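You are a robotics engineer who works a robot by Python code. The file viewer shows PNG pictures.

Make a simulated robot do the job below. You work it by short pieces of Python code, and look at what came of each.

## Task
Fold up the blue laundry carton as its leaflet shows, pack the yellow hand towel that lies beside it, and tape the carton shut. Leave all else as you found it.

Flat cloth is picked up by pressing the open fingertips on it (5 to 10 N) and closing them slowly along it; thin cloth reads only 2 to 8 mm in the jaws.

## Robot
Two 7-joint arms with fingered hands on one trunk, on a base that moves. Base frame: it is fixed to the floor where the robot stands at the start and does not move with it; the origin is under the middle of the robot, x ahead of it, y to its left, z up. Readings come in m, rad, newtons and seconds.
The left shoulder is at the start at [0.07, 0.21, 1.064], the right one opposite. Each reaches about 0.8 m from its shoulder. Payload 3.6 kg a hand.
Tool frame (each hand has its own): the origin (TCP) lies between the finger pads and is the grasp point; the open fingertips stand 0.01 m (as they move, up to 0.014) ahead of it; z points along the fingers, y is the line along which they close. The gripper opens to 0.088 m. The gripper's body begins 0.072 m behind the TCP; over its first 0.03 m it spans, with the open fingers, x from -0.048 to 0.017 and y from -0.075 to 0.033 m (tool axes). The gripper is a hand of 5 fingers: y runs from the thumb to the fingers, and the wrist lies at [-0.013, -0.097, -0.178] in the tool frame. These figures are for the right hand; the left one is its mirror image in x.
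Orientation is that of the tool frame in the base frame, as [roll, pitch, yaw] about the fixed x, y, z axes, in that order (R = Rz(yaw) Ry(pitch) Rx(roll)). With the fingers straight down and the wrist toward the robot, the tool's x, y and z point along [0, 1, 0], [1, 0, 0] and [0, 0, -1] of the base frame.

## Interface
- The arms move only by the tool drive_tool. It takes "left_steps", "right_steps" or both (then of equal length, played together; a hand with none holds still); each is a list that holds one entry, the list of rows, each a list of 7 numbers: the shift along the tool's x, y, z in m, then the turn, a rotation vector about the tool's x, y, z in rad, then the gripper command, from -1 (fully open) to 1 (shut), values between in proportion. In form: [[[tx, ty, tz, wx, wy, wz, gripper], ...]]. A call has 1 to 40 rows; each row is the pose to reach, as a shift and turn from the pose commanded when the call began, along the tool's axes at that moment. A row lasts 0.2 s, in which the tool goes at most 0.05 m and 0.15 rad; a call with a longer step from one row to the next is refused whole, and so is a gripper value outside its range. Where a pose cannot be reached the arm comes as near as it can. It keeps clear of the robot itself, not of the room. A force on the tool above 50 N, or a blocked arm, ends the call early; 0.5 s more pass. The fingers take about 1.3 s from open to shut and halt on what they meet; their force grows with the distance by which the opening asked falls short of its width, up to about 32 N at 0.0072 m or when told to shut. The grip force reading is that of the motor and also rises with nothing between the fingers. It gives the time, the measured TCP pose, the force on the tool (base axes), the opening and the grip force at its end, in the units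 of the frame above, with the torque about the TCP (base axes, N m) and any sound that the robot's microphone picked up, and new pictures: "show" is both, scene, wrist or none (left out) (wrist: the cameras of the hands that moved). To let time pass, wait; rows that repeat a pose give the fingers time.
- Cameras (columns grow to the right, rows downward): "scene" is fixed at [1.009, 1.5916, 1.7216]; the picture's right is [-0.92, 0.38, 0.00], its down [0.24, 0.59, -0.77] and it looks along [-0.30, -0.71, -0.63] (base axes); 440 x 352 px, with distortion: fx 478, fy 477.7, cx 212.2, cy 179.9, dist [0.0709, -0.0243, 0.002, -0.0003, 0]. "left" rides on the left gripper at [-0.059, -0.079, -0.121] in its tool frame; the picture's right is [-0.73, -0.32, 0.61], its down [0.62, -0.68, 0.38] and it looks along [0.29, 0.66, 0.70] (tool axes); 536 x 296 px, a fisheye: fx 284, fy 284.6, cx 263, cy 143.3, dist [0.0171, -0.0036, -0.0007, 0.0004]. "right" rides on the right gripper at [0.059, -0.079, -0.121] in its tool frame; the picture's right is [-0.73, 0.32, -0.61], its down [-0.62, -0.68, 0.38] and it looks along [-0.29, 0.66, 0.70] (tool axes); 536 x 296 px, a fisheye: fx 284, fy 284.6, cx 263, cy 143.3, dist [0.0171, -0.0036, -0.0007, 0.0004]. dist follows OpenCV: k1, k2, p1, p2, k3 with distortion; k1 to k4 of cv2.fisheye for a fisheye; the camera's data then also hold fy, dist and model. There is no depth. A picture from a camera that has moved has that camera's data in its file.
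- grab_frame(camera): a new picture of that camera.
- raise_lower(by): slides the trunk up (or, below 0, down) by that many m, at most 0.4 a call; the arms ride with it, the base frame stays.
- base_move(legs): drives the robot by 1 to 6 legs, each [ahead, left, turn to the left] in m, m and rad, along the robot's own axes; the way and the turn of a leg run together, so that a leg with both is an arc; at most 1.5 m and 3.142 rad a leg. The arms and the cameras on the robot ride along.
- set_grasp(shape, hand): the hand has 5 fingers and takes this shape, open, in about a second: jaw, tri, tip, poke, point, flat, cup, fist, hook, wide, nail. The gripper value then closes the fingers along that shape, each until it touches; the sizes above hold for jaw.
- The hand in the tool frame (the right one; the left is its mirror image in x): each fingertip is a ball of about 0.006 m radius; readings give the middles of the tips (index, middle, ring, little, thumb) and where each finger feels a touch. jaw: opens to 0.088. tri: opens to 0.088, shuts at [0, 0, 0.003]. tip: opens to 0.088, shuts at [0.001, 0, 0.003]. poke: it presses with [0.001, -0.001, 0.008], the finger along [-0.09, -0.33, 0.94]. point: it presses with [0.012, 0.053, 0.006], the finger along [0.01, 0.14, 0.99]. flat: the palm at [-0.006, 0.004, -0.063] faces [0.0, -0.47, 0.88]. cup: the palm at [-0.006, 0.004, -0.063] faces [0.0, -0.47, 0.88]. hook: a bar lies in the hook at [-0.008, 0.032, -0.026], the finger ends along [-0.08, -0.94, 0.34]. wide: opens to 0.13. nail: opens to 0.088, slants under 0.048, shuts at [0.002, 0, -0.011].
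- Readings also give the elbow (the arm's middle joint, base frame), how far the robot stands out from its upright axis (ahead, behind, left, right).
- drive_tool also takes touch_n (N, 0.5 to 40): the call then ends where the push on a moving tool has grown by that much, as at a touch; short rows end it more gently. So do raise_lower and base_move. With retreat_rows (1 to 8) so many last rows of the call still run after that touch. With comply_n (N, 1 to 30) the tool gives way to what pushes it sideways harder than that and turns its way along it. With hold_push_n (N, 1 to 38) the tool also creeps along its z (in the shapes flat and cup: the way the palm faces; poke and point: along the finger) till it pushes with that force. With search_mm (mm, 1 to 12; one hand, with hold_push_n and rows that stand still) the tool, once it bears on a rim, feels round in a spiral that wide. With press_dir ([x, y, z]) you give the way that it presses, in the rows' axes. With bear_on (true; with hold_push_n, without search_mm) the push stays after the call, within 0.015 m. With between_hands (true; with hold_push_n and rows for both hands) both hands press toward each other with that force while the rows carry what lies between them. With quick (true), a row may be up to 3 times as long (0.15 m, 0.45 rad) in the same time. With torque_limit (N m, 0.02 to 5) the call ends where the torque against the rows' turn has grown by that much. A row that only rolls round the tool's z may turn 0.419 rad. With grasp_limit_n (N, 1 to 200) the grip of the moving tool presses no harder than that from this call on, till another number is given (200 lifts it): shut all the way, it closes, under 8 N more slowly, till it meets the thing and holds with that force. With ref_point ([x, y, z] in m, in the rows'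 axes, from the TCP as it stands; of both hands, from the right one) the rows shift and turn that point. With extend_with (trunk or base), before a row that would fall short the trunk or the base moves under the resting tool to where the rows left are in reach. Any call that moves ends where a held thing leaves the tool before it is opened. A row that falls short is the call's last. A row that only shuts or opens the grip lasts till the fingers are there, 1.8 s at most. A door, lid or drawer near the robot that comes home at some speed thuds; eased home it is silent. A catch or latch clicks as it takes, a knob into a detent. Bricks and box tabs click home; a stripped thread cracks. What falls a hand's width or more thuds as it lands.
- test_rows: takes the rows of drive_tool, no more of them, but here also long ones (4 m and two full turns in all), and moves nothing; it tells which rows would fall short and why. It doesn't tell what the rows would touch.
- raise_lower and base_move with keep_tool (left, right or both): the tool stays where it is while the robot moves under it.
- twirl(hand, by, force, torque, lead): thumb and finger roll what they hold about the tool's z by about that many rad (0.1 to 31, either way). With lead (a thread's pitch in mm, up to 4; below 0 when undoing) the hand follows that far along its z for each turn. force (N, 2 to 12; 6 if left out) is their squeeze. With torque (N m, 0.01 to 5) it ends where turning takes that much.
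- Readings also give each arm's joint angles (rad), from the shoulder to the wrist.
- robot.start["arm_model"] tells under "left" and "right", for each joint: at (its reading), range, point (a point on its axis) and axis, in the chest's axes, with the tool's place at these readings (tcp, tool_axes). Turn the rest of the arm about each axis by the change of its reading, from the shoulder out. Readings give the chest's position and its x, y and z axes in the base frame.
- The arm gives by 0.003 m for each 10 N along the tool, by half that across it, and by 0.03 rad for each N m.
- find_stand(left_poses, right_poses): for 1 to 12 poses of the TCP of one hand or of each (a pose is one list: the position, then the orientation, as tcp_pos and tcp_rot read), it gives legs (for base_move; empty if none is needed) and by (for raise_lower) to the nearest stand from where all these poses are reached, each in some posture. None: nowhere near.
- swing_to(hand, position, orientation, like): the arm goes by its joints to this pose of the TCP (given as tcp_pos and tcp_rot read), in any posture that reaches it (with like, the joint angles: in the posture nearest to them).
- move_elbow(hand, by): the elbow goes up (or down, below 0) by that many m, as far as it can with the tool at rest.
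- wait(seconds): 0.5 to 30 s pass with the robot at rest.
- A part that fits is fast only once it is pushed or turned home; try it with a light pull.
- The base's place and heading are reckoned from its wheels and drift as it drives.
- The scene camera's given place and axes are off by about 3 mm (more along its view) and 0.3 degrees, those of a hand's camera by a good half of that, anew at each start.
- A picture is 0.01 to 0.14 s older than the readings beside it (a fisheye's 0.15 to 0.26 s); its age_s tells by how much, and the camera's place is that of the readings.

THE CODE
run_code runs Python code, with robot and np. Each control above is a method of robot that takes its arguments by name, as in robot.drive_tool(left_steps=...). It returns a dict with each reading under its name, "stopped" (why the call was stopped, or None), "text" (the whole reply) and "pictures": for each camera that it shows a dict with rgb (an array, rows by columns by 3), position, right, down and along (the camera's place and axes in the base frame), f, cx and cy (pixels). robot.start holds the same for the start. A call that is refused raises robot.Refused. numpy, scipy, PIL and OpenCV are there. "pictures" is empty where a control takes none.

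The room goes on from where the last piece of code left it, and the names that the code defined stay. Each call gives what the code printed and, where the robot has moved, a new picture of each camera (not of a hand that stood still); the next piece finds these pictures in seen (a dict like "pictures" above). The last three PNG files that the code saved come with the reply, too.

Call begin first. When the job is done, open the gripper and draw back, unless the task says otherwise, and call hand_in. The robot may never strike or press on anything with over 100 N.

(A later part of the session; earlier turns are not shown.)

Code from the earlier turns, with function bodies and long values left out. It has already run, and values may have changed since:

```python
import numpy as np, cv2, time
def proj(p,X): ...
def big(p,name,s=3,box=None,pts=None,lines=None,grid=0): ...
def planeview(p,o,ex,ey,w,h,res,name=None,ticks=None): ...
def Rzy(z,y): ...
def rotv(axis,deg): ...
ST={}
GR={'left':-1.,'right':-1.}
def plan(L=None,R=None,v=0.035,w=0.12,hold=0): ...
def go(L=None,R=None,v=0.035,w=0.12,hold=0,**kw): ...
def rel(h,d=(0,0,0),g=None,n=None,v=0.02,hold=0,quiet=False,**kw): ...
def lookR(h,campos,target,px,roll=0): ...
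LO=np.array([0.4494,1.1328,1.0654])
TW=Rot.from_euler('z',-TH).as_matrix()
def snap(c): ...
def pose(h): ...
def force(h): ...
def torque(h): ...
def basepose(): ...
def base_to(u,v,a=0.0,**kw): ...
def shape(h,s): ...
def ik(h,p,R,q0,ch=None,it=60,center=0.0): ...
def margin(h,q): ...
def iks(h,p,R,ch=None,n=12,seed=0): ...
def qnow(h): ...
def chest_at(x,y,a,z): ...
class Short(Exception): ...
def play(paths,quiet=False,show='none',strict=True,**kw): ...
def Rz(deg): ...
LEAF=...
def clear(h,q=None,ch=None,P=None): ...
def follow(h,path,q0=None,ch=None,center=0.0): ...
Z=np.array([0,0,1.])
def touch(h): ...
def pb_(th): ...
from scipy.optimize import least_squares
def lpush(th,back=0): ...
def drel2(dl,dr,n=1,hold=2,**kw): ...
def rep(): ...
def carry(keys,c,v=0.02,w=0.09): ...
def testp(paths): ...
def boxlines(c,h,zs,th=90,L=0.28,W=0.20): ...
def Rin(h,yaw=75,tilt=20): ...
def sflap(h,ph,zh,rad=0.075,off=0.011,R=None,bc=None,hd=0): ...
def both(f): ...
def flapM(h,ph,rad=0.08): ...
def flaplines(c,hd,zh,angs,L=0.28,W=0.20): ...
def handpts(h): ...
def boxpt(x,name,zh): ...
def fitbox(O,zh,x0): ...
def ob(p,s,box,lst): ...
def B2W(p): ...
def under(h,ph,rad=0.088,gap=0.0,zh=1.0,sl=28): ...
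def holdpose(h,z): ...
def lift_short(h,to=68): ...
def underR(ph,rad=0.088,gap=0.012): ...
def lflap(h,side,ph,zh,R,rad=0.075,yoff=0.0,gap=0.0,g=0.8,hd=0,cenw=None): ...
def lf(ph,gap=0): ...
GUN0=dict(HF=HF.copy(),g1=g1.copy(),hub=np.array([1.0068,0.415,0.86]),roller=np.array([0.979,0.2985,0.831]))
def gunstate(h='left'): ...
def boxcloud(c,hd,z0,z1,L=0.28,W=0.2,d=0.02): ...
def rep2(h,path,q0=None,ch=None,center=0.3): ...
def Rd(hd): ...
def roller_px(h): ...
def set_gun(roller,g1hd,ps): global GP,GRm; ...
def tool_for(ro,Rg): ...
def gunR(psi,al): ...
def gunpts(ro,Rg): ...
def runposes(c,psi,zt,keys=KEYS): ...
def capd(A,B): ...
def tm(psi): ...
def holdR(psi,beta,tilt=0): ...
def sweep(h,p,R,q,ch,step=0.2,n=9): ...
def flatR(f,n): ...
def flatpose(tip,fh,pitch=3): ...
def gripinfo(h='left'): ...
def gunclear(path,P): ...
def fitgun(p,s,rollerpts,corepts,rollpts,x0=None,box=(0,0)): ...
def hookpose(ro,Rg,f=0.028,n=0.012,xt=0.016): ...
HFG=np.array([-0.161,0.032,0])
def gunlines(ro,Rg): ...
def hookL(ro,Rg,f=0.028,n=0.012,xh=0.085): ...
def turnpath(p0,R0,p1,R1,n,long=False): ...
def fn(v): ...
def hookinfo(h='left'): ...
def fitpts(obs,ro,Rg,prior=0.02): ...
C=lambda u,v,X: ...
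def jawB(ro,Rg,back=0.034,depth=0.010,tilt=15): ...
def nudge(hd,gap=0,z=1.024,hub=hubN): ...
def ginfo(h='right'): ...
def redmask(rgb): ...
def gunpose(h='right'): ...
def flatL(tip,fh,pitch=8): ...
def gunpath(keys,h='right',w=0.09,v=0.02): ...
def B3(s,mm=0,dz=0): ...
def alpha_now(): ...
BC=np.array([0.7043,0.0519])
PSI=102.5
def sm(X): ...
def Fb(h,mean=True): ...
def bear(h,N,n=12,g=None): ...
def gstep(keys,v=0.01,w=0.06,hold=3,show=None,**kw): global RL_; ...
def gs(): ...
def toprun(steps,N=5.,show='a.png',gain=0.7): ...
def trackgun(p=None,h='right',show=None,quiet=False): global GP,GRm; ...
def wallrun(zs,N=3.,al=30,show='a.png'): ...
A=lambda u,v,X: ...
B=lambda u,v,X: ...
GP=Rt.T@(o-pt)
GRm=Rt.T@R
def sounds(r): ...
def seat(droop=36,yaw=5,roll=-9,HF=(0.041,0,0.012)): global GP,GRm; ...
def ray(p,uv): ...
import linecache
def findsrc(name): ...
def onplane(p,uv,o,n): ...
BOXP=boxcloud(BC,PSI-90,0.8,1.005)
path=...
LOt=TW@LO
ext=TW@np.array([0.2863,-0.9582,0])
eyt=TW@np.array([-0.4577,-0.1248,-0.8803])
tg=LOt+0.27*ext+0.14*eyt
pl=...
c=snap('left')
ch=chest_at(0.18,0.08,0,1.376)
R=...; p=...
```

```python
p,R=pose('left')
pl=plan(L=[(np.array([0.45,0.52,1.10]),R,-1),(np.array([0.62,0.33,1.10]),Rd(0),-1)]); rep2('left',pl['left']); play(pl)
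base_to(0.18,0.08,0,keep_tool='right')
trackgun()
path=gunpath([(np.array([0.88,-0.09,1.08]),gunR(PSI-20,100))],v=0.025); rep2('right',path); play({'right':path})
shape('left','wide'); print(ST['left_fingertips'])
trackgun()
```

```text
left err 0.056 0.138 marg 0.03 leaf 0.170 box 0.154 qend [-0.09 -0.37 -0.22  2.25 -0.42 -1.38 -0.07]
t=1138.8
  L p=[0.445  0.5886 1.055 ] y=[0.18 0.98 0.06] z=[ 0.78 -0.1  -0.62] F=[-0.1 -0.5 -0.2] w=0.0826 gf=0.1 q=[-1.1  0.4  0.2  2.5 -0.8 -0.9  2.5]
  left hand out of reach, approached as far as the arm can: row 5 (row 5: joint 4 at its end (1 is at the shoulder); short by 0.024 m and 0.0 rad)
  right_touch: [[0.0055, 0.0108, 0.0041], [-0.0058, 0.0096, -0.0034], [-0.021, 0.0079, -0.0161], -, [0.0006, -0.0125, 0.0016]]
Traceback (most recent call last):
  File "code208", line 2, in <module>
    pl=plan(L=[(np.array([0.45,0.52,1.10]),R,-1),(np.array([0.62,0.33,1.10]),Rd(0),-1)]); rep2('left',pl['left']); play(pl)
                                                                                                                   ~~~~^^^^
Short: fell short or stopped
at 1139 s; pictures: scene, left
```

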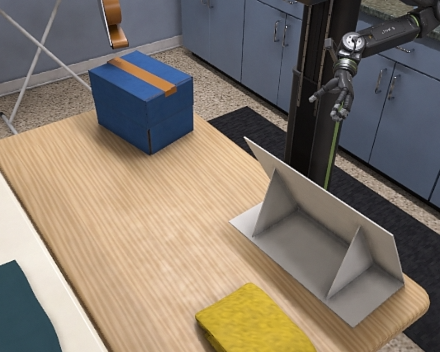

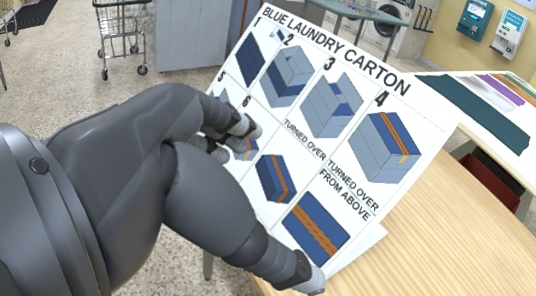

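```python
def chk(paths,tol=0.006,leaf=0.03,box=None):
    ok=True
    for h,path in paths.items():
        o=rep2(h,path)
        if max(x[1] for x in o)>tol or max(x[2] for x in o)>0.04 or min(clear(h,x[0]) for x in o)<leaf: ok=False
        if box is not None and min(clear(h,x[0],None,BOXP) for x in o)<box: ok=False
    if not ok: raise Short('check failed')
    return paths
def cgo(L=None,R=None,v=0.035,w=0.12,hold=0,leaf=0.03,box=None,tol=0.006,**kw): return play(chk(plan(L,R,v,w,hold),tol,leaf,box),**kw)
p,R=pose('left')
cgo(L=[(np.array([0.47,0.55,0.99]),R,-1),(np.array([0.58,0.40,0.97]),Rzy([0.5,-0.1,-0.86],[0.75,0.6,0.3]),-1),(np.array([0.66,0.36,1.0]),Rd(0),-1),(np.array([0.68,0.36,1.08]),Rd(0),-1)],box=0.03)
```

```text
left err 0.025 0.101 marg 0.03 leaf 0.139 box 0.147 qend [ 0.15 -0.37 -0.03  2.02 -0.33 -1.38 -0.14]
Traceback (most recent call last):
  File "code209", line 11, in <module>
    cgo(L=[(np.array([0.47,0.55,0.99]),R,-1),(np.array([0.58,0.40,0.97]),Rzy([0.5,-0.1,-0.86],[0.75,0.6,0.3]),-1),(np.array([0.66,0.36,1.0]),Rd(0),-1),(np.array([0.68,0.36,1.08]),Rd(0),-1)],box=0.03)
    ~~~^^^^^^^^^^^^^^^^^^^^^^^^^^^^^^^^^^^^^^^^^^^^^^^^^^^^^^^^^^^^^^^^^^^^^^^^^^^^^^^^^^^^^^^^^^^^^^^^^^^^^^^^^^^^^^^^^^^^^^^^^^^^^^^^^^^^^^^^^^^^^^^^^^^^^^^^^^^^^^^^^^^^^^^^^^^^^^^^^^^^^^^^^^^^^^^^
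  File "code209", line 9, in cgo
    def cgo(L=None,R=None,v=0.035,w=0.12,hold=0,leaf=0.03,box=None,tol=0.006,**kw): return play(chk(plan(L,R,v,w,hold),tol,leaf,box),**kw)
                                                                                                ~~~^^^^^^^^^^^^^^^^^^^^^^^^^^^^^^^^^
  File "code209", line 7, in chk
    if not ok: raise Short('check failed')
               ^^^^^^^^^^^^^^^^^^^^^^^^^^^
Short: check failed
at 1139 s; pictures: none, as the robot has not moved
```

```python
p,R=pose('left')
cgo(L=[(np.array([0.45,0.62,1.02]),R,-1)])
base_to(0.18,0.08,0,keep_tool='right')
trackgun()
path=gunpath([(np.array([0.88,-0.09,1.08]),gunR(PSI-20,100))],v=0.025); play(chk({'right':path}))
p,R=pose('left'); print(p)
for hd in(0,-20,-40):
    pl=plan(L=[(np.array([0.60,0.42,0.99]),Rzy([0.5,-0.1,-0.86],[0.75,0.6,0.3]),-1),(np.array([0.68,0.33,1.0]),Rd(hd),-1),(np.array([0.70,0.30,1.07]),Rd(hd),-1)]); rep2('left',pl['left'])
```

```text
left err 0.000 0.000 marg 0.06 leaf 0.217 box 0.424 qend [-0.88 -0.09  0.44  2.37 -0.18 -0.46  1.61]
t=1139.6
  L p=[0.4498 0.6205 1.0189] y=[0.18 0.98 0.06] z=[ 0.78 -0.11 -0.62] F=[-0.1 -0.9 -0.6] w=0.0826 gf=0.1 q=[-1.1  0.4  0.2  2.4 -0.7 -0.7  2.5]
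  right_touch: [[0.0062, 0.0113, 0.0037], [-0.0059, 0.0102, -0.0042], [-0.0222, 0.0084, -0.0161], -, [0.0015, -0.012, 0.0018]]
t=1143.5
  L p=[0.4818 0.4681 1.0198] y=[0.18 0.98 0.06] z=[ 0.78 -0.11 -0.62] F=[0.  0.  0.1] w=0.0826 gf=0.0 q=[-1.1  0.4  0.2  2.4 -0.7 -0.7  2.5]
  R p=[ 0.7299 -0.111   1.2711] y=[0.36 0.93 0.09] z=[ 0.75 -0.23 -0.62] F=[-0.6 -0.7 -4.6] w=0.0082 gf=32.2 q=[ 1.6  1.2 -1.6  2.3  0.7 -0.8 -0. ]
  right_touch: [[0.0062, 0.0109, 0.0033], [-0.0055, 0.0105, -0.0045], [-0.0223, 0.0087, -0.0149], -, [-0.0006, -0.0123, 0.0017]]
base [0.178  0.0829 0.009 ]
  trk 0.0003/0 hand: droop 35.3 yaw 5.8 roll -10.3 HF [ 0.044 -0.002  0.012] | roller s -0.0927 m -0.0019 z 0.0734 alpha 101.2 skew 23.4 lean 1.3
right err 0.000 0.000 marg 0.28 leaf 0.678 box 0.268 qend [ 1.29  0.93 -1.11  1.61  1.19 -0.68 -0.86]
t=1146.2
  R p=[ 0.8881 -0.1575  1.2752] y=[0.3  0.95 0.08] z=[ 0.77 -0.2  -0.6 ] F=[ 0.5 -0.4 -3.7] w=0.0082 gf=32.4 q=[ 1.7  1.  -1.7  1.6  1.3 -0.5 -0.7]
  right_touch: [[0.0068, 0.011, 0.0043], [-0.0065, 0.01, -0.0051], [-0.022, 0.0091, -0.0149], -, [0.0001, -0.0117, 0.0027]]
[0.4816 0.4667 1.02  ]
left err 0.000 0.000 marg 0.19 leaf 0.126 box 0.111 qend [ 1.12  1.05 -1.47  2.08  0.6  -1.14  1.23]
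left err 0.000 0.000 marg 0.19 leaf 0.126 box 0.104 qend [ 0.91  1.09 -1.21  2.03  0.79 -0.95  0.69]
left err 0.000 0.000 marg 0.19 leaf 0.126 box 0.096 qend [ 0.87  1.09 -1.12  1.93  1.14 -0.85  0.1 ]
at 1146 s; pictures: scene, right, left
```

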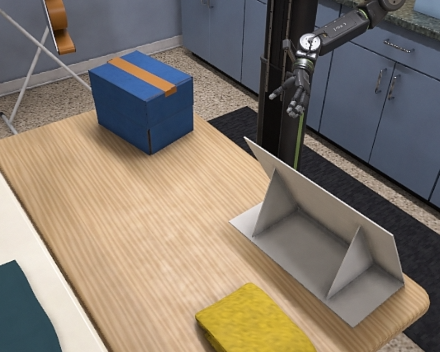

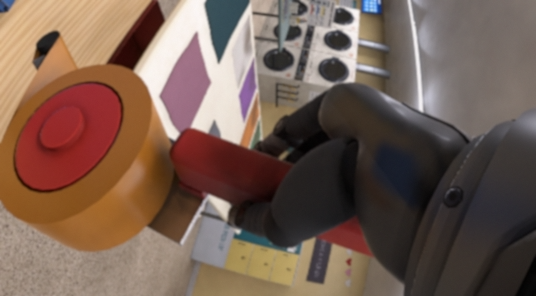

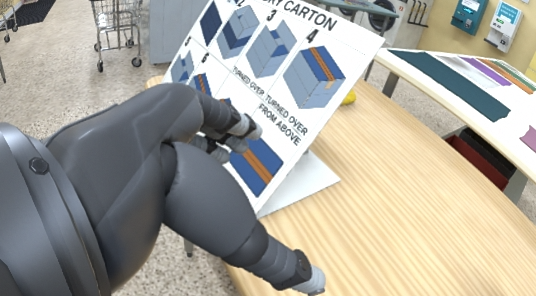

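```python
cgo(L=[(np.array([0.60,0.42,0.99]),Rzy([0.5,-0.1,-0.86],[0.75,0.6,0.3]),-1),(np.array([0.68,0.33,1.0]),Rd(0),-1),(np.array([0.70,0.30,1.07]),Rd(0),-1)],box=0.03)
shape('left','wide'); print(ST['left_fingertips'])
def bluemask(rgb):
    a=rgb.astype(float); r,g,b=a[...,0],a[...,1],a[...,2]
    return ((b>1.75*r+4)&(b>1.25*g)&(b>28)).astype(np.uint8)
def boxverts(x,z0=0.8,z1=1.005,L=0.288,W=0.206):
    t,m=tm(x[2]); return np.array([np.array([x[0],x[1],z])+a*L/2*t+b*W/2*m for z in(z0,z1) for a,b in((1,1),(1,-1),(-1,-1),(-1,1))])
def vlines(V): return [(V[i],V[(i+1)%4]) for i in range(4)]+[(V[4+i],V[4+(i+1)%4]) for i in range(4)]+[(V[i],V[4+i]) for i in range(4)]
def trackbox(x0,z1=1.005,show='a.png',S=None,search=0):
    S=snap('scene') if S is None else S
    up=cv2.resize(S['rgb'],None,fx=3,fy=3,interpolation=cv2.INTER_CUBIC); M=cv2.morphologyEx(bluemask(up),cv2.MORPH_OPEN,np.ones((5,5),np.uint8))
    n,lab,st,cen=cv2.connectedComponentsWithStats(M); c=proj(S,np.array([x0[0],x0[1],0.9]))
    keep=[i for i in range(1,n) if st[i,4]>800 and np.linalg.norm((cen[i]-1)/3-c)<70]; M=np.isin(lab,keep).astype(np.uint8)
    C=np.vstack([k[:,0] for k in cv2.findContours(M,cv2.RETR_EXTERNAL,cv2.CHAIN_APPROX_NONE)[0]]); H=cv2.convexHull(C)
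    C=np.array([p for p in C[::4] if cv2.pointPolygonTest(H,(float(p[0]),float(p[1])),True)<3],float); C=(C+0.5)/3-0.5
    def res(x):
        P=proj(S,boxverts(x,z1=z1)); Hh=cv2.convexHull(P.astype(np.float32),returnPoints=False)[:,0]; P=P[Hh]; E=np.roll(P,-1,0)-P; N=np.c_[E[:,1],-E[:,0]]; N/=np.linalg.norm(N,axis=1)[:,None]
        N*=np.sign(((P-P.mean(0))*N).sum(1))[:,None]
        return ((C[:,None]-P[None])*N[None]).sum(2).max(1)+0.3
    fs=[least_squares(res,np.array(x0,float)+[0,0,d],loss='soft_l1',f_scale=0.5,x_scale=[0.003,0.003,1],diff_step=1e-4) for d in np.arange(-search,search+1,15)]
    f=min(fs,key=lambda f:f.cost); print('box',f.x.round(4),'med res %.2f n %d'%(np.median(np.abs(f.fun)),len(C)))
    if show:
        u,v=proj(S,np.array([f.x[0],f.x[1],0.9])).astype(int); big(S,show,5,box=(max(0,u-90),max(0,v-80),u+90,v+70),lines=vlines(boxverts(f.x,z1=z1)))
    return f.x
BX=trackbox([BC[0],BC[1],PSI])
```

```text
left err 0.000 0.000 marg 0.19 leaf 0.126 box 0.111 qend [ 1.12  1.05 -1.47  2.08  0.6  -1.14  1.23]
t=1150.2
  L p=[0.6998 0.3013 1.072 ] y=[1. 0. 0.] z=[ 0.  0. -1.] F=[ 0.1 -0.9  0.4] w=0.0826 gf=0.0 q=[ 0.5  0.9 -0.8  2.1  0.5 -1.3  0.9]
  right_touch: [[0.0051, 0.0116, 0.004], [-0.0073, 0.01, -0.0047], [-0.0217, 0.009, -0.0147], -, [0.0002, -0.0111, 0.0015]]
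[[-0.0048, 0.0708, -0.0114], [0.0088, 0.0695, -0.0113], [0.0229, 0.0676, -0.0126], [0.0386, 0.0637, -0.0289], [0.0002, -0.0704, -0.0117]]
box [ 0.7085  0.0353 96.5458] med res 0.93 n 200
at 1151 s; pictures: scene, left, a.png
```

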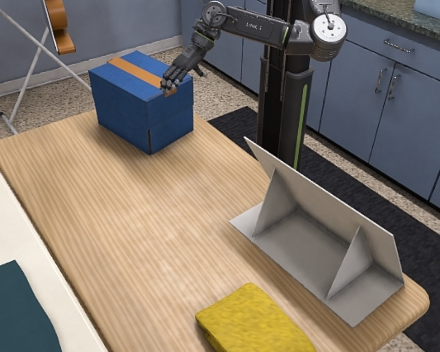

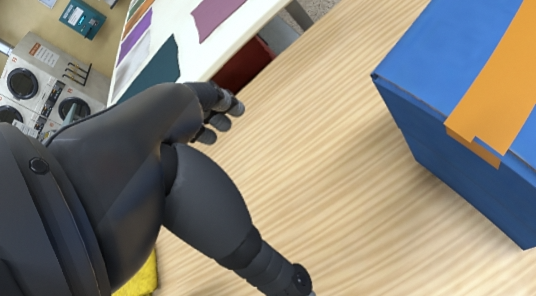

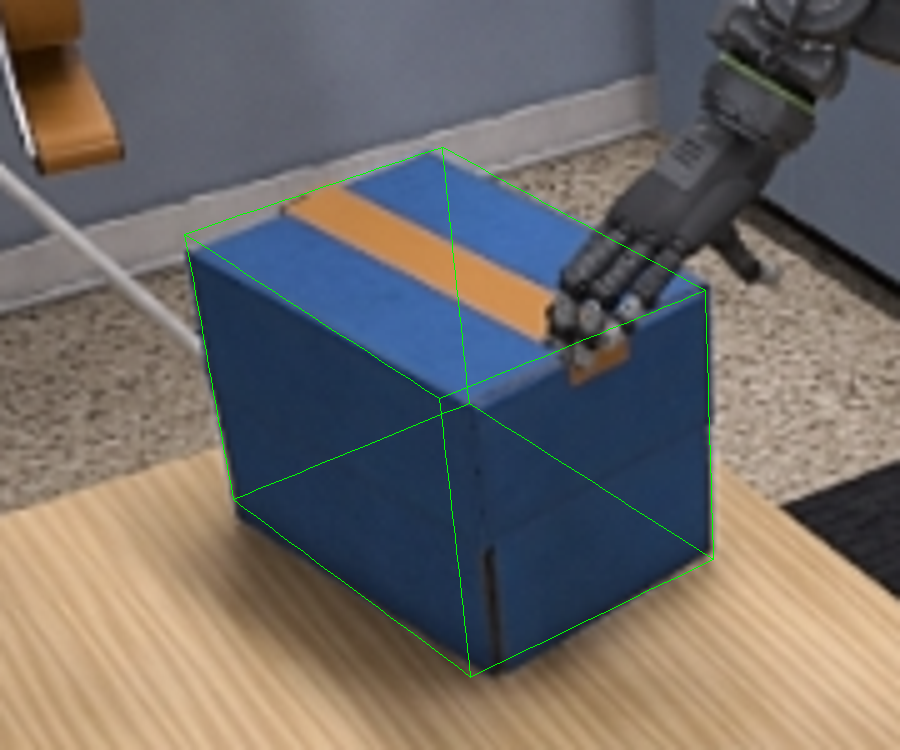

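```python
c=np.array([0.706,0.045,0])
cgo(L=[(c+1.06*Z,Rd(5),-1),(c+1.02*Z,Rd(5),-1)],quiet=True)
r=rel('left',(0,0,-0.03),v=0.004,touch_n=3)
print(touch('left'))
p,R=pose('left')
path=[(p,R,-1)]*6+[(p,Rz(-a)@R,-1) for a in np.arange(2.5,26,2.5)]
r=play({'left':path},hold_push_n=8); print(torque('left'),touch('left'))
BX=trackbox([BC[0],BC[1],PSI-20],search=15)
```

```text
left err 0.000 0.000 marg 0.12 leaf 0.261 box 0.020 qend [ 1.44  0.14 -2.    1.66  0.7  -1.29  1.91]
t=1156.7
  L p=[0.7076 0.0436 0.9984] y=[1.   0.08 0.01] z=[ 0.01 -0.   -1.  ] F=[-0.3 -0.1  1. ] w=0.1297 gf=0.2 q=[ 1.3  0.2 -1.9  1.6  0.6 -1.3  1.8]
  left_touch: [-, [0.0088, 0.0734, -0.0054], -, -, -]
  right_touch: [[0.0056, 0.0109, 0.0036], [-0.0074, 0.0102, -0.0038], [-0.0206, 0.0085, -0.0155], -, [-0.0002, -0.0122, 0.0018]]
  stopped in row 8 (left hand): the force on the tool changed by as much as was asked; the commanded pose now lies on the row's line, as far along as the tool got
[None, [0.78, 0.059, 1.004], None, None, None]
t=1160.5
  L p=[0.7082 0.0441 0.9976] y=[ 0.94 -0.34  0.01] z=[ 0.01 -0.   -1.  ] F=[-0.1  2.7  8.7] w=0.1298 gf=0.0 q=[ 1.3  0.3 -1.9  1.7  0.5 -1.   1.5]
  left_touch: [-, [0.0081, 0.074, -0.0046], -, -, [0.0014, -0.0706, -0.0075]]
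  right_touch: [[0.0049, 0.0112, 0.0039], [-0.0069, 0.0096, -0.004], [-0.0217, 0.0091, -0.015], -, [0.0002, -0.0121, 0.0021]]
[-0.1071 -0.4679  0.31  ] [None, [0.781, 0.027, 1.003], None, None, [0.642, 0.069, 1.004]]
box [ 0.7084  0.0337 96.7577] med res 0.83 n 194
at 1161 s; pictures: scene, left, a.png
```

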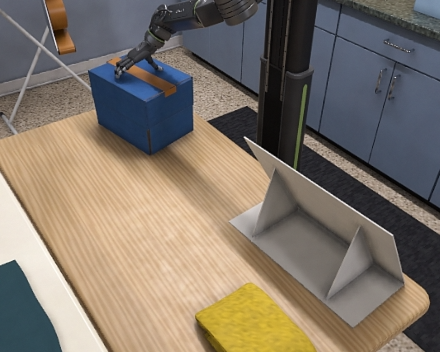

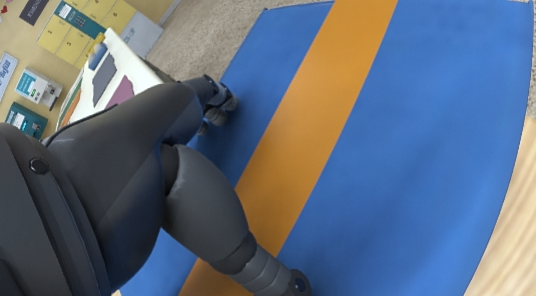

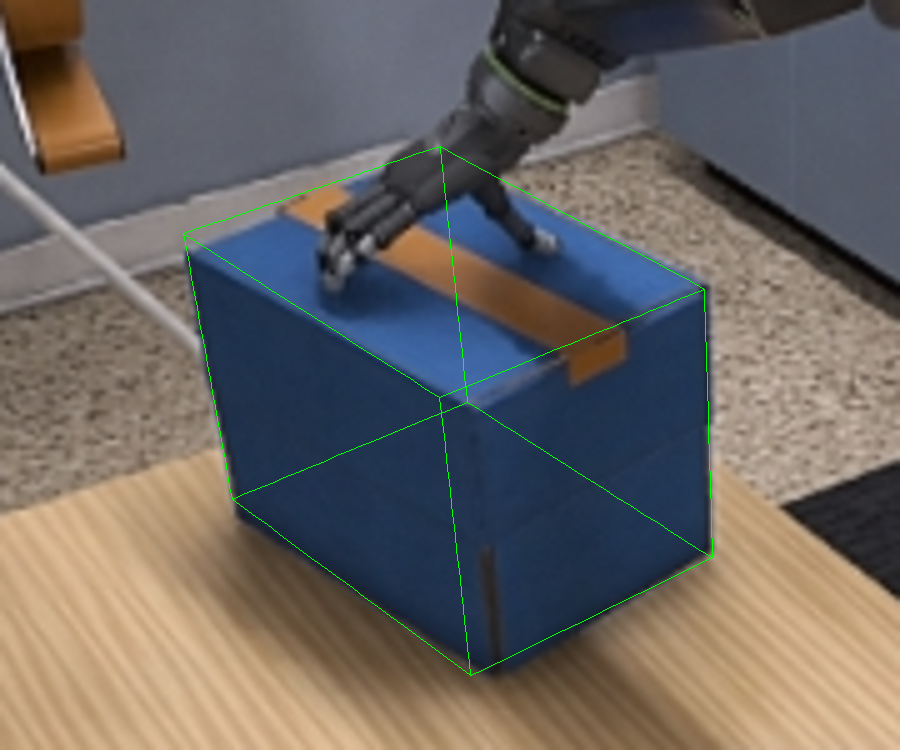

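```python
rel('left',(0,0,0.06),v=0.015)
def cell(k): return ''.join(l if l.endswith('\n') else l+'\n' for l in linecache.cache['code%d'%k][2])
ks=[k for k in range(200) if 'code%d'%k in linecache.cache and 'jawB(' in cell(k)]; print(ks)
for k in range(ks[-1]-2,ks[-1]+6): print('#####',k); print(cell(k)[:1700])
```

```text
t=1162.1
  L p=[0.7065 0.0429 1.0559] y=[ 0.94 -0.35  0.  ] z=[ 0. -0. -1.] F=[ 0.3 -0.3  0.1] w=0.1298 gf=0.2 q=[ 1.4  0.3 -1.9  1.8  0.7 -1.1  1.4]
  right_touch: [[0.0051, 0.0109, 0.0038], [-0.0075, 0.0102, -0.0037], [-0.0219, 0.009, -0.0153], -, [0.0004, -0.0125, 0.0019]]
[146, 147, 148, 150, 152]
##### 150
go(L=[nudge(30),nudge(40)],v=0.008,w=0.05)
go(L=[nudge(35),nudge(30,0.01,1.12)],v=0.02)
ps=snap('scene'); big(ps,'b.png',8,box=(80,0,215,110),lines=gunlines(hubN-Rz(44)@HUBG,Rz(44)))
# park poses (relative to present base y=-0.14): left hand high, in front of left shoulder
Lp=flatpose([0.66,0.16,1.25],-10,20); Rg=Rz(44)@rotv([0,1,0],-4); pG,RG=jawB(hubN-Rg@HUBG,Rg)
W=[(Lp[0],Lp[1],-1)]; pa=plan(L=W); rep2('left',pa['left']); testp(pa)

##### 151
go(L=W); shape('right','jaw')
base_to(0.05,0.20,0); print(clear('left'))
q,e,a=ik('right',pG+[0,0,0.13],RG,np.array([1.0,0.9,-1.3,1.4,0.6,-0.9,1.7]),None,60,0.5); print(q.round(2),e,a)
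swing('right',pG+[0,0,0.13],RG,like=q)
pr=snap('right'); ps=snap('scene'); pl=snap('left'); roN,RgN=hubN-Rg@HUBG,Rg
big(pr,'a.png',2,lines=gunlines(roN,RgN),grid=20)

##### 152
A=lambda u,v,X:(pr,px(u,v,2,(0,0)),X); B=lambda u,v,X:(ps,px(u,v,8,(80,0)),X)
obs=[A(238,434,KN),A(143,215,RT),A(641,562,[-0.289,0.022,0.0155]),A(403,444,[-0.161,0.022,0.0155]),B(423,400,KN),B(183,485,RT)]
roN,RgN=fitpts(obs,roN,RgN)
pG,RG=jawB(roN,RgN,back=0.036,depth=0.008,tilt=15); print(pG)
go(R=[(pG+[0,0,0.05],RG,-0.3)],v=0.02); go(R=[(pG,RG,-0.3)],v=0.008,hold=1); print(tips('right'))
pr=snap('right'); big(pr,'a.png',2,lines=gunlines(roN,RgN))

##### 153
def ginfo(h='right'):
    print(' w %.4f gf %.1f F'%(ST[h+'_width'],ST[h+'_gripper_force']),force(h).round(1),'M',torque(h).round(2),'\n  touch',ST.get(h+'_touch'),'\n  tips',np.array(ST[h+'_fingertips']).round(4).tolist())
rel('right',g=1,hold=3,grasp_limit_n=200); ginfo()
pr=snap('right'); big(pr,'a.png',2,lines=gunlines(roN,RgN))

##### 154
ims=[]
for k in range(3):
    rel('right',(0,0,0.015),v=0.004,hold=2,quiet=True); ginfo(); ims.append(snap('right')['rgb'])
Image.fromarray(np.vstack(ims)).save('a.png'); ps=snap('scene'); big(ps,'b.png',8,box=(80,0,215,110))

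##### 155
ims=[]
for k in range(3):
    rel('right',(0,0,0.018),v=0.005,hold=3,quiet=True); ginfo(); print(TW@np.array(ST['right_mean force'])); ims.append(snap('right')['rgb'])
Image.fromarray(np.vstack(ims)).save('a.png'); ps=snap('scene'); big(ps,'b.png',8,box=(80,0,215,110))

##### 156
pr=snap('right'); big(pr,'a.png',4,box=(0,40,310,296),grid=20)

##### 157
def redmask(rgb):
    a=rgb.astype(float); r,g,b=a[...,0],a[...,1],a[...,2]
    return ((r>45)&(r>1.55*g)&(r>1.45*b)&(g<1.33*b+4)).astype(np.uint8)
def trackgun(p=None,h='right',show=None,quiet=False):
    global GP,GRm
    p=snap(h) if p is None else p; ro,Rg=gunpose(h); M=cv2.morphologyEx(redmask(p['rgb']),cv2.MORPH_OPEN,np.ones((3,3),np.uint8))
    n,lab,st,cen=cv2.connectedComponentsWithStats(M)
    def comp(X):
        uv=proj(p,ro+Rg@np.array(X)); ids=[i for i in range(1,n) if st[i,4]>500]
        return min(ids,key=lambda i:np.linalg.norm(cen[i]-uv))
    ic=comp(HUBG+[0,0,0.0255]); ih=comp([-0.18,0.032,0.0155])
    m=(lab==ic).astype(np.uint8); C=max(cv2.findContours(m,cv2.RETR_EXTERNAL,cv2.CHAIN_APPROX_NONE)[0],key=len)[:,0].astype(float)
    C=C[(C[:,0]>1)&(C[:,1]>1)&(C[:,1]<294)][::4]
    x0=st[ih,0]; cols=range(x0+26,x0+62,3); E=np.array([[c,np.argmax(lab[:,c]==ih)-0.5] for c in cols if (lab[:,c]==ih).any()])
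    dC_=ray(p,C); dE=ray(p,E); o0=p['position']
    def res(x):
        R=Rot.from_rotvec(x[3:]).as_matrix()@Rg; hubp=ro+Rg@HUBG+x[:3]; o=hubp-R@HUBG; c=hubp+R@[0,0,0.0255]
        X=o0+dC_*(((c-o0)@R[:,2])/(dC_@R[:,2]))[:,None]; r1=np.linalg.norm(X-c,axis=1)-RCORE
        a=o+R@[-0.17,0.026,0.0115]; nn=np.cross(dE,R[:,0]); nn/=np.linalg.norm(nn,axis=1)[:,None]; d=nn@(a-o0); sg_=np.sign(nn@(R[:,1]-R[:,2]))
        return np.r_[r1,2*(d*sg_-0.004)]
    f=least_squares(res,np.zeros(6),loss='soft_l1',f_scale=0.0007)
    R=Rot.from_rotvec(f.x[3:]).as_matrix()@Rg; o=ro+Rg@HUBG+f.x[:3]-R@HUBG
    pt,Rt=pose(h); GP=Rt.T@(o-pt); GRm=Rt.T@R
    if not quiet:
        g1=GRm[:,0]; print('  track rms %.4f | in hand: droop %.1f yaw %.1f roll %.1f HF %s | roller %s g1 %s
at 1162 s; pictures: scene, left
```

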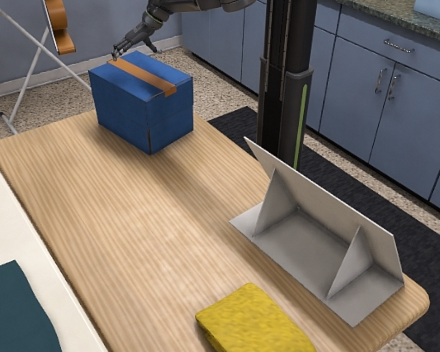

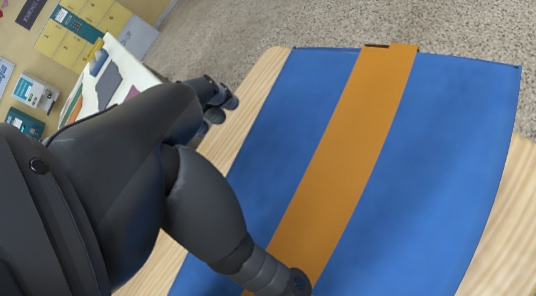

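```python
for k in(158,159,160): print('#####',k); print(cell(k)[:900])
BOXP=boxcloud([0.706,0.045],12.5,0.8,1.005)
def flatgun(HF,hd,nose=0,z=0.829):
    Rg=Rz(hd)@rotv([0,1,0],nose); ro=np.array([HF[0],HF[1],0])-Rz(hd)@HFG; ro[2]=z
    return ro,Rg
seat(36,5,-9,(0.043,0,0.012))
res=[]
for HF in([0.78,0.42],[0.83,0.40],[0.85,0.45]):
  for hd in(45,70,95):
    for by in(0.45,0.6):
      for cz in(1.2,1.3):
        ch=chest_at(0.21,by,0,cz); ro,Rg=flatgun(HF,hd,8); p,R=tool_for(ro,Rg); p2,R2=jawB(*flatgun(HF,hd),back=0.036,depth=0.008)
        q,e,a=ik('right',p,R,np.array([1.0,0.7,-1.2,1.4,0.6,-0.9,0.8]),ch,60,0.5); q2,e2,a2=ik('right',p2,R2,q,ch,60,0.5)
        if max(e,e2)<0.002: print(HF,hd,by,cz,'marg %.2f %.2f box %.3f %.3f leaf %.3f gunleaf %.3f'%(margin('right',q),margin('right',q2),clear('right',q,ch,BOXP),clear('right',q2,ch,BOXP),min(clear('right',q,ch),clear('right',q2,ch)),gunclear([(p,R)],LEAF)),q2.round(1))
print(GUN0)
```

```text
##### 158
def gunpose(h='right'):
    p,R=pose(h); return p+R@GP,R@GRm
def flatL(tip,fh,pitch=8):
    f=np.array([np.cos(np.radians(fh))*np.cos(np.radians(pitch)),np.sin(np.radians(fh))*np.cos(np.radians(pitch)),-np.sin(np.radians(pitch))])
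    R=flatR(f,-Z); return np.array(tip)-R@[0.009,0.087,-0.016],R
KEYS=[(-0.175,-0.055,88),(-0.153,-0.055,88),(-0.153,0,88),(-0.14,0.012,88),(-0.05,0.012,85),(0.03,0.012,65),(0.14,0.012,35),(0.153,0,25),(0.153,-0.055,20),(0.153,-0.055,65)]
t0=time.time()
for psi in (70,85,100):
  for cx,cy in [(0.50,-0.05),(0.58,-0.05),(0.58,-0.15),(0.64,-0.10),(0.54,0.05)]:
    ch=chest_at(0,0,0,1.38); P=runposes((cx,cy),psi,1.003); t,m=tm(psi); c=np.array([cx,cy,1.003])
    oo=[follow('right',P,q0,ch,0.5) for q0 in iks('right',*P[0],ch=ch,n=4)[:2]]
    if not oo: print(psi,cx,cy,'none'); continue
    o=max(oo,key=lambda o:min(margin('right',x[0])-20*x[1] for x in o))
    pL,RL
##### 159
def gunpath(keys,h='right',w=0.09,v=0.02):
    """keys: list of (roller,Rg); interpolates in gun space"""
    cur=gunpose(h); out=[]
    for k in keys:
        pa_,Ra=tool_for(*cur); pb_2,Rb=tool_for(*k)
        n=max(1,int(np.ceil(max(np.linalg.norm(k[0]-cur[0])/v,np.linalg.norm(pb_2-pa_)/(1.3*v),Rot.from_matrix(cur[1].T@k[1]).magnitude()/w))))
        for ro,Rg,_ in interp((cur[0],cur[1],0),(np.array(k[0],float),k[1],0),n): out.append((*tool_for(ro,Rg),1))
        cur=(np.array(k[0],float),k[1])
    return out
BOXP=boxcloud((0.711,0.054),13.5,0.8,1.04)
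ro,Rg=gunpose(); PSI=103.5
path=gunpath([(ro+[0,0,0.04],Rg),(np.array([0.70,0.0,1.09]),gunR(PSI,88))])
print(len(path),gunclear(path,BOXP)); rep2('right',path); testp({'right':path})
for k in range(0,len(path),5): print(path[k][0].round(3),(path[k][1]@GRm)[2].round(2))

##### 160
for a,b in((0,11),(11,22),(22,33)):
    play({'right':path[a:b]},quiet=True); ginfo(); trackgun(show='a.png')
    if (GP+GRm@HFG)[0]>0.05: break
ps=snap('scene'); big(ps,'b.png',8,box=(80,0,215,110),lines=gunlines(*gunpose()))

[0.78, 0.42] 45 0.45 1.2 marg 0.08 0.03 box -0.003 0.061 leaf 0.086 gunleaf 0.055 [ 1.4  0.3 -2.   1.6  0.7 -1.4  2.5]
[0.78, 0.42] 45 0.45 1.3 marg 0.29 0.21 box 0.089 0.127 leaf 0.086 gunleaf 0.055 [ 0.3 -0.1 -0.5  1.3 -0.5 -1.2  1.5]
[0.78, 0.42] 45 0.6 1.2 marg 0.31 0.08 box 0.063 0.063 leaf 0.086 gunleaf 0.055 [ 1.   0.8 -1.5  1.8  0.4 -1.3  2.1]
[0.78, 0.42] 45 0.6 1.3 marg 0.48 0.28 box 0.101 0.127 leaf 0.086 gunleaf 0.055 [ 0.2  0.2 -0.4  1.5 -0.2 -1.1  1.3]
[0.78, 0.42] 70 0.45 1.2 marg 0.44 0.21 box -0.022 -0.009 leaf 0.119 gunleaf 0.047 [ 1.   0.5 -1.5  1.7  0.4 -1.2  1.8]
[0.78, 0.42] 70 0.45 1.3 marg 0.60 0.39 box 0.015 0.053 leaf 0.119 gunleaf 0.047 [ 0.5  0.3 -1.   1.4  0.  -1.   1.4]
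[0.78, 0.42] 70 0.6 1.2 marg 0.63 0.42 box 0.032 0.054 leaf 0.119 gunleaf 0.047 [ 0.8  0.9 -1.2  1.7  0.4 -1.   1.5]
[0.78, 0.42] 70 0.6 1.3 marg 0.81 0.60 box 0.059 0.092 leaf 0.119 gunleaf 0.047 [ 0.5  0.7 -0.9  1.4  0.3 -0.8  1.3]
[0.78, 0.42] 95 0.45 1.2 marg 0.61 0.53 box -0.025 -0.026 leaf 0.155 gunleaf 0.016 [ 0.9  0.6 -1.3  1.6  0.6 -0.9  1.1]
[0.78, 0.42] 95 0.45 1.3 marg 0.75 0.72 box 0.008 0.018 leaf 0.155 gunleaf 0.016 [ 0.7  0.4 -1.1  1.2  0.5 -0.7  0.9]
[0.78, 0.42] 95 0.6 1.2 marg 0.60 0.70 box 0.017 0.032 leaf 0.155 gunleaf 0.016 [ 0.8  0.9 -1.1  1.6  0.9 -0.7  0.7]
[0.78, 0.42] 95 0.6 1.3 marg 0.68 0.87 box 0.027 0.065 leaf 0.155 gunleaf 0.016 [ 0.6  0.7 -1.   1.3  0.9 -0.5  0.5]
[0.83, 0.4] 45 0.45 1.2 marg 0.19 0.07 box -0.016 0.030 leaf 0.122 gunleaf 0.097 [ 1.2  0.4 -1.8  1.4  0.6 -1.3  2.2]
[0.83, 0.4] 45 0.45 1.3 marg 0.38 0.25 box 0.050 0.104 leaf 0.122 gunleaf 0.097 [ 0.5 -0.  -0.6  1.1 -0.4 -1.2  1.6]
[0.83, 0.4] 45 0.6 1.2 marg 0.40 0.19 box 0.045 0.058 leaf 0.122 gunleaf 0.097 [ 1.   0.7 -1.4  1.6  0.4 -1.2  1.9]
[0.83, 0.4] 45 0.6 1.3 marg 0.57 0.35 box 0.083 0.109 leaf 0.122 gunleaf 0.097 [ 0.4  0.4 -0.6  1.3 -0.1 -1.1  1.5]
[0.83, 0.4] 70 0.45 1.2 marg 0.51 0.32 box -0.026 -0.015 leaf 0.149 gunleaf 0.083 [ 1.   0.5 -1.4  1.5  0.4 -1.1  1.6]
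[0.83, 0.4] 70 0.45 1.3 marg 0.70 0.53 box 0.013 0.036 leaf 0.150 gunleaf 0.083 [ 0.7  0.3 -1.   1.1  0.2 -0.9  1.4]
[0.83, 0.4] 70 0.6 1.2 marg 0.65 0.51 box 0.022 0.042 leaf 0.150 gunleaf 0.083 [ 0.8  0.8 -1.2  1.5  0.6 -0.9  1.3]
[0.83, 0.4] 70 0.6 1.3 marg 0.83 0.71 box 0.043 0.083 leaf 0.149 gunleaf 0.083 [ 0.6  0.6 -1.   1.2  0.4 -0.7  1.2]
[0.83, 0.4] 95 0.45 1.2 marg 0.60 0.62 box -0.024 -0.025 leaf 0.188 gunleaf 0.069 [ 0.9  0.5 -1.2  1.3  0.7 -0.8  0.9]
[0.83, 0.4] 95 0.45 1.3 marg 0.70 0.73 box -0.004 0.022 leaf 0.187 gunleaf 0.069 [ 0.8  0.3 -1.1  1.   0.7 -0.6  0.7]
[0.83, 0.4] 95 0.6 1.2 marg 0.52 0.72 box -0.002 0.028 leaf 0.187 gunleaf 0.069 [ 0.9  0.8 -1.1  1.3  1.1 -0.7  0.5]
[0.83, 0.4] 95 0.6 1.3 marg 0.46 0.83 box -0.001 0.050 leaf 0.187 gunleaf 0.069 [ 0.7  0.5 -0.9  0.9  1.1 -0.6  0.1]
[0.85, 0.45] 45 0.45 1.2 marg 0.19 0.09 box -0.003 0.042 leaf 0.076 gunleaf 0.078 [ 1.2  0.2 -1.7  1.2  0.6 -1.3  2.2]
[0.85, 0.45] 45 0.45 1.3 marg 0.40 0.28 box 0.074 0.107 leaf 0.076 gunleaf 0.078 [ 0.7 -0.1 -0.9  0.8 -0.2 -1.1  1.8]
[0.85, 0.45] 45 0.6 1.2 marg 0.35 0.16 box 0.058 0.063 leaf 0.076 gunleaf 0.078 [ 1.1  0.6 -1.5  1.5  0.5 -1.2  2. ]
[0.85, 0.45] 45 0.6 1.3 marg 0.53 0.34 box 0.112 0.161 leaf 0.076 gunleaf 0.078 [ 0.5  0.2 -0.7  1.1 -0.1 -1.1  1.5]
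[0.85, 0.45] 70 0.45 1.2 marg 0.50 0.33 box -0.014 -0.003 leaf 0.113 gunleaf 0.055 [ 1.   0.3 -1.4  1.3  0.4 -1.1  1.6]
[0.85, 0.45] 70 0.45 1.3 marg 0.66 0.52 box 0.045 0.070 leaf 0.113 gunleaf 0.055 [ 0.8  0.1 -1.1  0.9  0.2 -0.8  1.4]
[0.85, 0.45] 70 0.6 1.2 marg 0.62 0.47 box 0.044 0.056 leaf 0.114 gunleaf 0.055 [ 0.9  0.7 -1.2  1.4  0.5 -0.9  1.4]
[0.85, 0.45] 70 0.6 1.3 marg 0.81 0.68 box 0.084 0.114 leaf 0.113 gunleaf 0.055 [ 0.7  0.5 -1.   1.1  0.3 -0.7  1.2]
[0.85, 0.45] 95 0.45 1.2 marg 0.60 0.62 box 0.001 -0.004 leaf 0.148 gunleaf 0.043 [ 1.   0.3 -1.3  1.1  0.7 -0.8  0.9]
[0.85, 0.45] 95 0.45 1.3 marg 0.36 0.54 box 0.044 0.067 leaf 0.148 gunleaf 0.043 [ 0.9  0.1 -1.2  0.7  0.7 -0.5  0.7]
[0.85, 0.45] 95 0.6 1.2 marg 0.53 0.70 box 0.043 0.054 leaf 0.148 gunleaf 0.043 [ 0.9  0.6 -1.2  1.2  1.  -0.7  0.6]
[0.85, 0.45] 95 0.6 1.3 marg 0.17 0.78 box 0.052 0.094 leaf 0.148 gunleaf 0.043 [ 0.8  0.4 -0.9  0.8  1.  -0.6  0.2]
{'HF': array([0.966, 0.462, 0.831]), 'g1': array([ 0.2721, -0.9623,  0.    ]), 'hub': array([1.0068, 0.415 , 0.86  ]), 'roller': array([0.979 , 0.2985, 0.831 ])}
at 1162 s; pictures: none, as the robot has not moved
```

```python
b=basepose()
RPK=Rzy([0.87,-0.1,-0.5],[0.5,0,0.87])
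cgo(L=[(np.array([0.72,0.15,1.14]),Rd(-10),-1),(np.array([b[0]+0.58,b[1]+0.27,1.27]),RPK,-1)])
shape('left','jaw')
trackgun()
HFW=[0.83,0.42]; HDW=50
# gun path with the base at its present place: over the carton to the left
ro,Rg=gunpose()
for mid in (70,90,110):
    roF,RgF=flatgun([0.80,0.05],mid,15,1.08)
    path=gunpath([(roF,RgF)]); print(mid,len(path),gunclear(path,BOXP)); rep2('right',path)
    print([ (path[k][1]@GRm)[2].round(2).tolist() for k in range(0,len(path),5)])
```

```text
left err 0.000 0.000 marg 0.18 leaf 0.263 box 0.077 qend [ 0.3   1.22 -0.53  2.26 -0.55 -0.73  1.7 ]
t=1166.1
  L p=[0.7585 0.3522 1.2654] y=[ 0.5  -0.    0.87] z=[ 0.86 -0.1  -0.5 ] F=[-0.2 -0.3 -0.5] w=0.1298 gf=0.0 q=[ 1.4  1.4 -1.7  2.2 -0.7 -0.9  2.1]
  right_touch: [[0.0054, 0.011, 0.0043], [-0.0072, 0.0098, -0.0031], [-0.0223, 0.0094, -0.0142], -, [-0.0002, -0.0128, 0.0016]]
  trk 0.0003/5 hand: droop 35.7 yaw 6.6 roll -9.5 HF [ 0.043 -0.001  0.012] | roller s -0.1743 m 0.1425 z 0.0765 alpha 100.2 skew 20.6 lean -0.2
70 23 0.055
right err 0.000 0.000 marg 0.36 leaf 0.558 box 0.105 qend [ 1.42  0.64 -1.62  1.69  0.96 -1.06  1.67]
[[-0.97, -0.23, 0.04], [-0.87, -0.38, 0.3], [-0.71, -0.4, 0.57], [-0.52, -0.31, 0.8], [-0.33, -0.1, 0.94]]
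90 20 0.06
right err 0.000 0.000 marg 0.47 leaf 0.570 box 0.105 qend [ 1.35  0.63 -1.5   1.53  1.21 -0.95  1.06]
[[-0.97, -0.23, 0.06], [-0.87, -0.34, 0.37], [-0.68, -0.32, 0.66], [-0.45, -0.18, 0.88]]
110 18 0.046
right err 0.000 0.000 marg 0.45 leaf 0.561 box 0.109 qend [ 1.33  0.54 -1.43  1.28  1.53 -0.97  0.42]
[[-0.97, -0.22, 0.07], [-0.86, -0.29, 0.42], [-0.65, -0.24, 0.72], [-0.37, -0.09, 0.92]]
at 1167 s; pictures: scene, left
```

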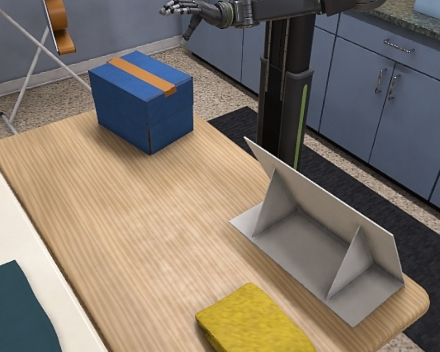

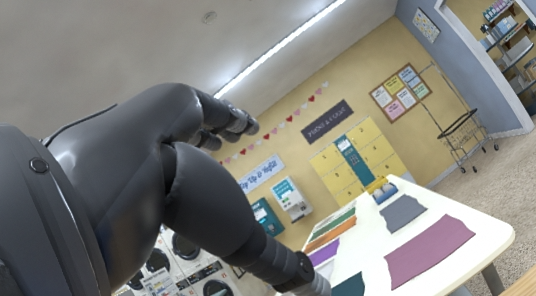

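```python
ch=chest_at(0.21,0.53,0,1.376); print(clear('left',None,ch),clear('right',None,ch))
base_to(0.21,0.53,0)
trackgun(quiet=True); ro,Rg=gunpose(); print(ro)
roF,RgF=flatgun(HFW,55,15,0.87)
path=gunpath([(np.array([0.88,0.42,0.93]),Rg),(roF,RgF)]); print(len(path),gunclear(path,BOXP),gunclear(path,LEAF))
for cz in(1.376,1.30): rep2('right',path,None,chest_at(0.21,0.53,0,cz))
print([round(gunpts(p+R@GP,R@GRm)[:,2].min(),3) for p,R,_ in path[::3]])
```

```text
0.182 0.362
t=1170.8
  L p=[0.7867 0.7991 1.2656] y=[ 0.5  -0.    0.87] z=[ 0.86 -0.1  -0.5 ] F=[-0.1  0.4  0.3] w=0.0826 gf=0.1 q=[ 1.4  1.3 -1.7  2.2 -0.7 -0.9  2.1]
  R p=[0.9162 0.2904 1.2741] y=[0.3  0.95 0.07] z=[ 0.77 -0.2  -0.61] F=[ 0.2 -0.9 -4.4] w=0.0082 gf=31.9 q=[ 1.6  0.9 -1.6  1.6  1.3 -0.5 -0.8]
  right_touch: [[0.005, 0.0109, 0.0033], [-0.0074, 0.0102, -0.0043], [-0.0212, 0.0094, -0.0147], -, [0.0002, -0.0117, 0.0021]]
base [0.21   0.5313 0.003 ]
[0.9115 0.3559 1.082 ]
34 0.077 0.096
right err 0.000 0.000 marg 0.49 leaf 0.138 box 0.081 qend [ 0.62  0.43 -0.93  1.23  0.35 -0.92  1.46]
right err 0.000 0.000 marg 0.38 leaf 0.138 box 0.081 qend [ 0.9   0.61 -1.27  1.47  0.56 -1.03  1.7 ]
[np.float64(1.062), np.float64(1.011), np.float64(0.96), np.float64(0.922), np.float64(0.909), np.float64(0.896), np.float64(0.883), np.float64(0.872), np.float64(0.862), np.float64(0.853), np.float64(0.846), np.float64(0.841)]
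at 1171 s; pictures: scene, right, left
```

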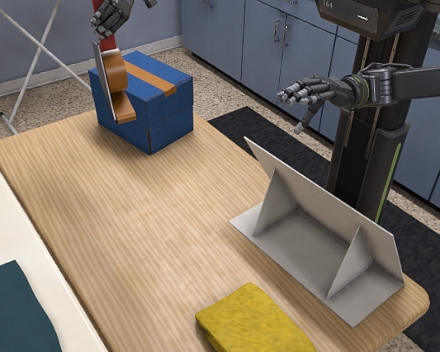

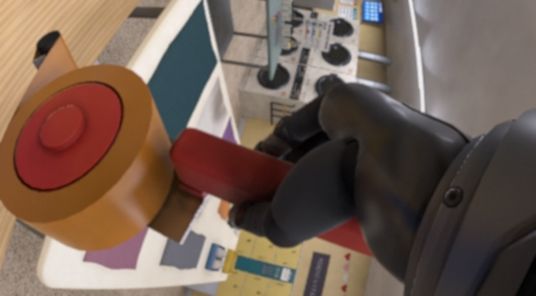

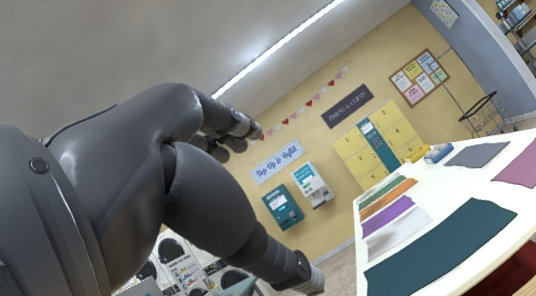

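```python
print(testp({'right':path}))
for a,b_ in((0,10),(10,18),(18,26),(26,34)):
    play({'right':path[a:b_]},quiet=True); o,R=trackgun(show='a.png'); print('   low %.3f'%gunpts(o,R)[:,2].min(),force('right').round(1),torque('right').round(2),ST['right_width'])
    if (GP+GRm@HFG)[0]>0.052 or gunpts(o,R)[:,2].min()<0.815: break
big(snap('scene'),'b.png',5,box=(40,40,260,240),lines=gunlines(*gunpose()))
```

```text
34 rows: every row is in reach
True
  trk 0.0004/27 hand: droop 36.7 yaw 3.4 roll -8.3 HF [ 0.043 -0.003  0.01 ] | roller s 0.3195 m 0.2503 z -0.0800 alpha 99.7 skew 25.7 lean 1.7
   low 0.921 [-0.1 -0.6 -4.4] [-0.01 -0.06  0.03] 0.0081
  trk 0.0002/2 hand: droop 36.0 yaw 3.8 roll -11.1 HF [ 0.042 -0.002  0.014] | roller s 0.3555 m 0.2786 z -0.1012 alpha 125.3 skew 42.9 lean 23.3
   low 0.883 [-0.3  0.7 -4.5] [-0.18 -0.11 -0.03] 0.0081
  trk 0.0002/0 hand: droop 36.1 yaw 4.8 roll -11.1 HF [ 0.042 -0.003  0.012] | roller s 0.3917 m 0.3121 z -0.1198 alpha 145.5 skew 38.2 lean 49.8
   low 0.855 [-0.3 -0.  -3.1] [-0.35 -0.04 -0.01] 0.0081
  trk 0.0002/7 hand: droop 36.5 yaw 4.5 roll -10.4 HF [ 0.042 -0.002  0.013] | roller s 0.4220 m 0.3380 z -0.1356 alpha 158.5 skew 12.1 lean 74.5
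   low 0.840 [-1.   0.7 -4.7] [-0.36  0.08  0.03] 0.0081
at 1181 s; pictures: scene, right, a.png, b.png
```

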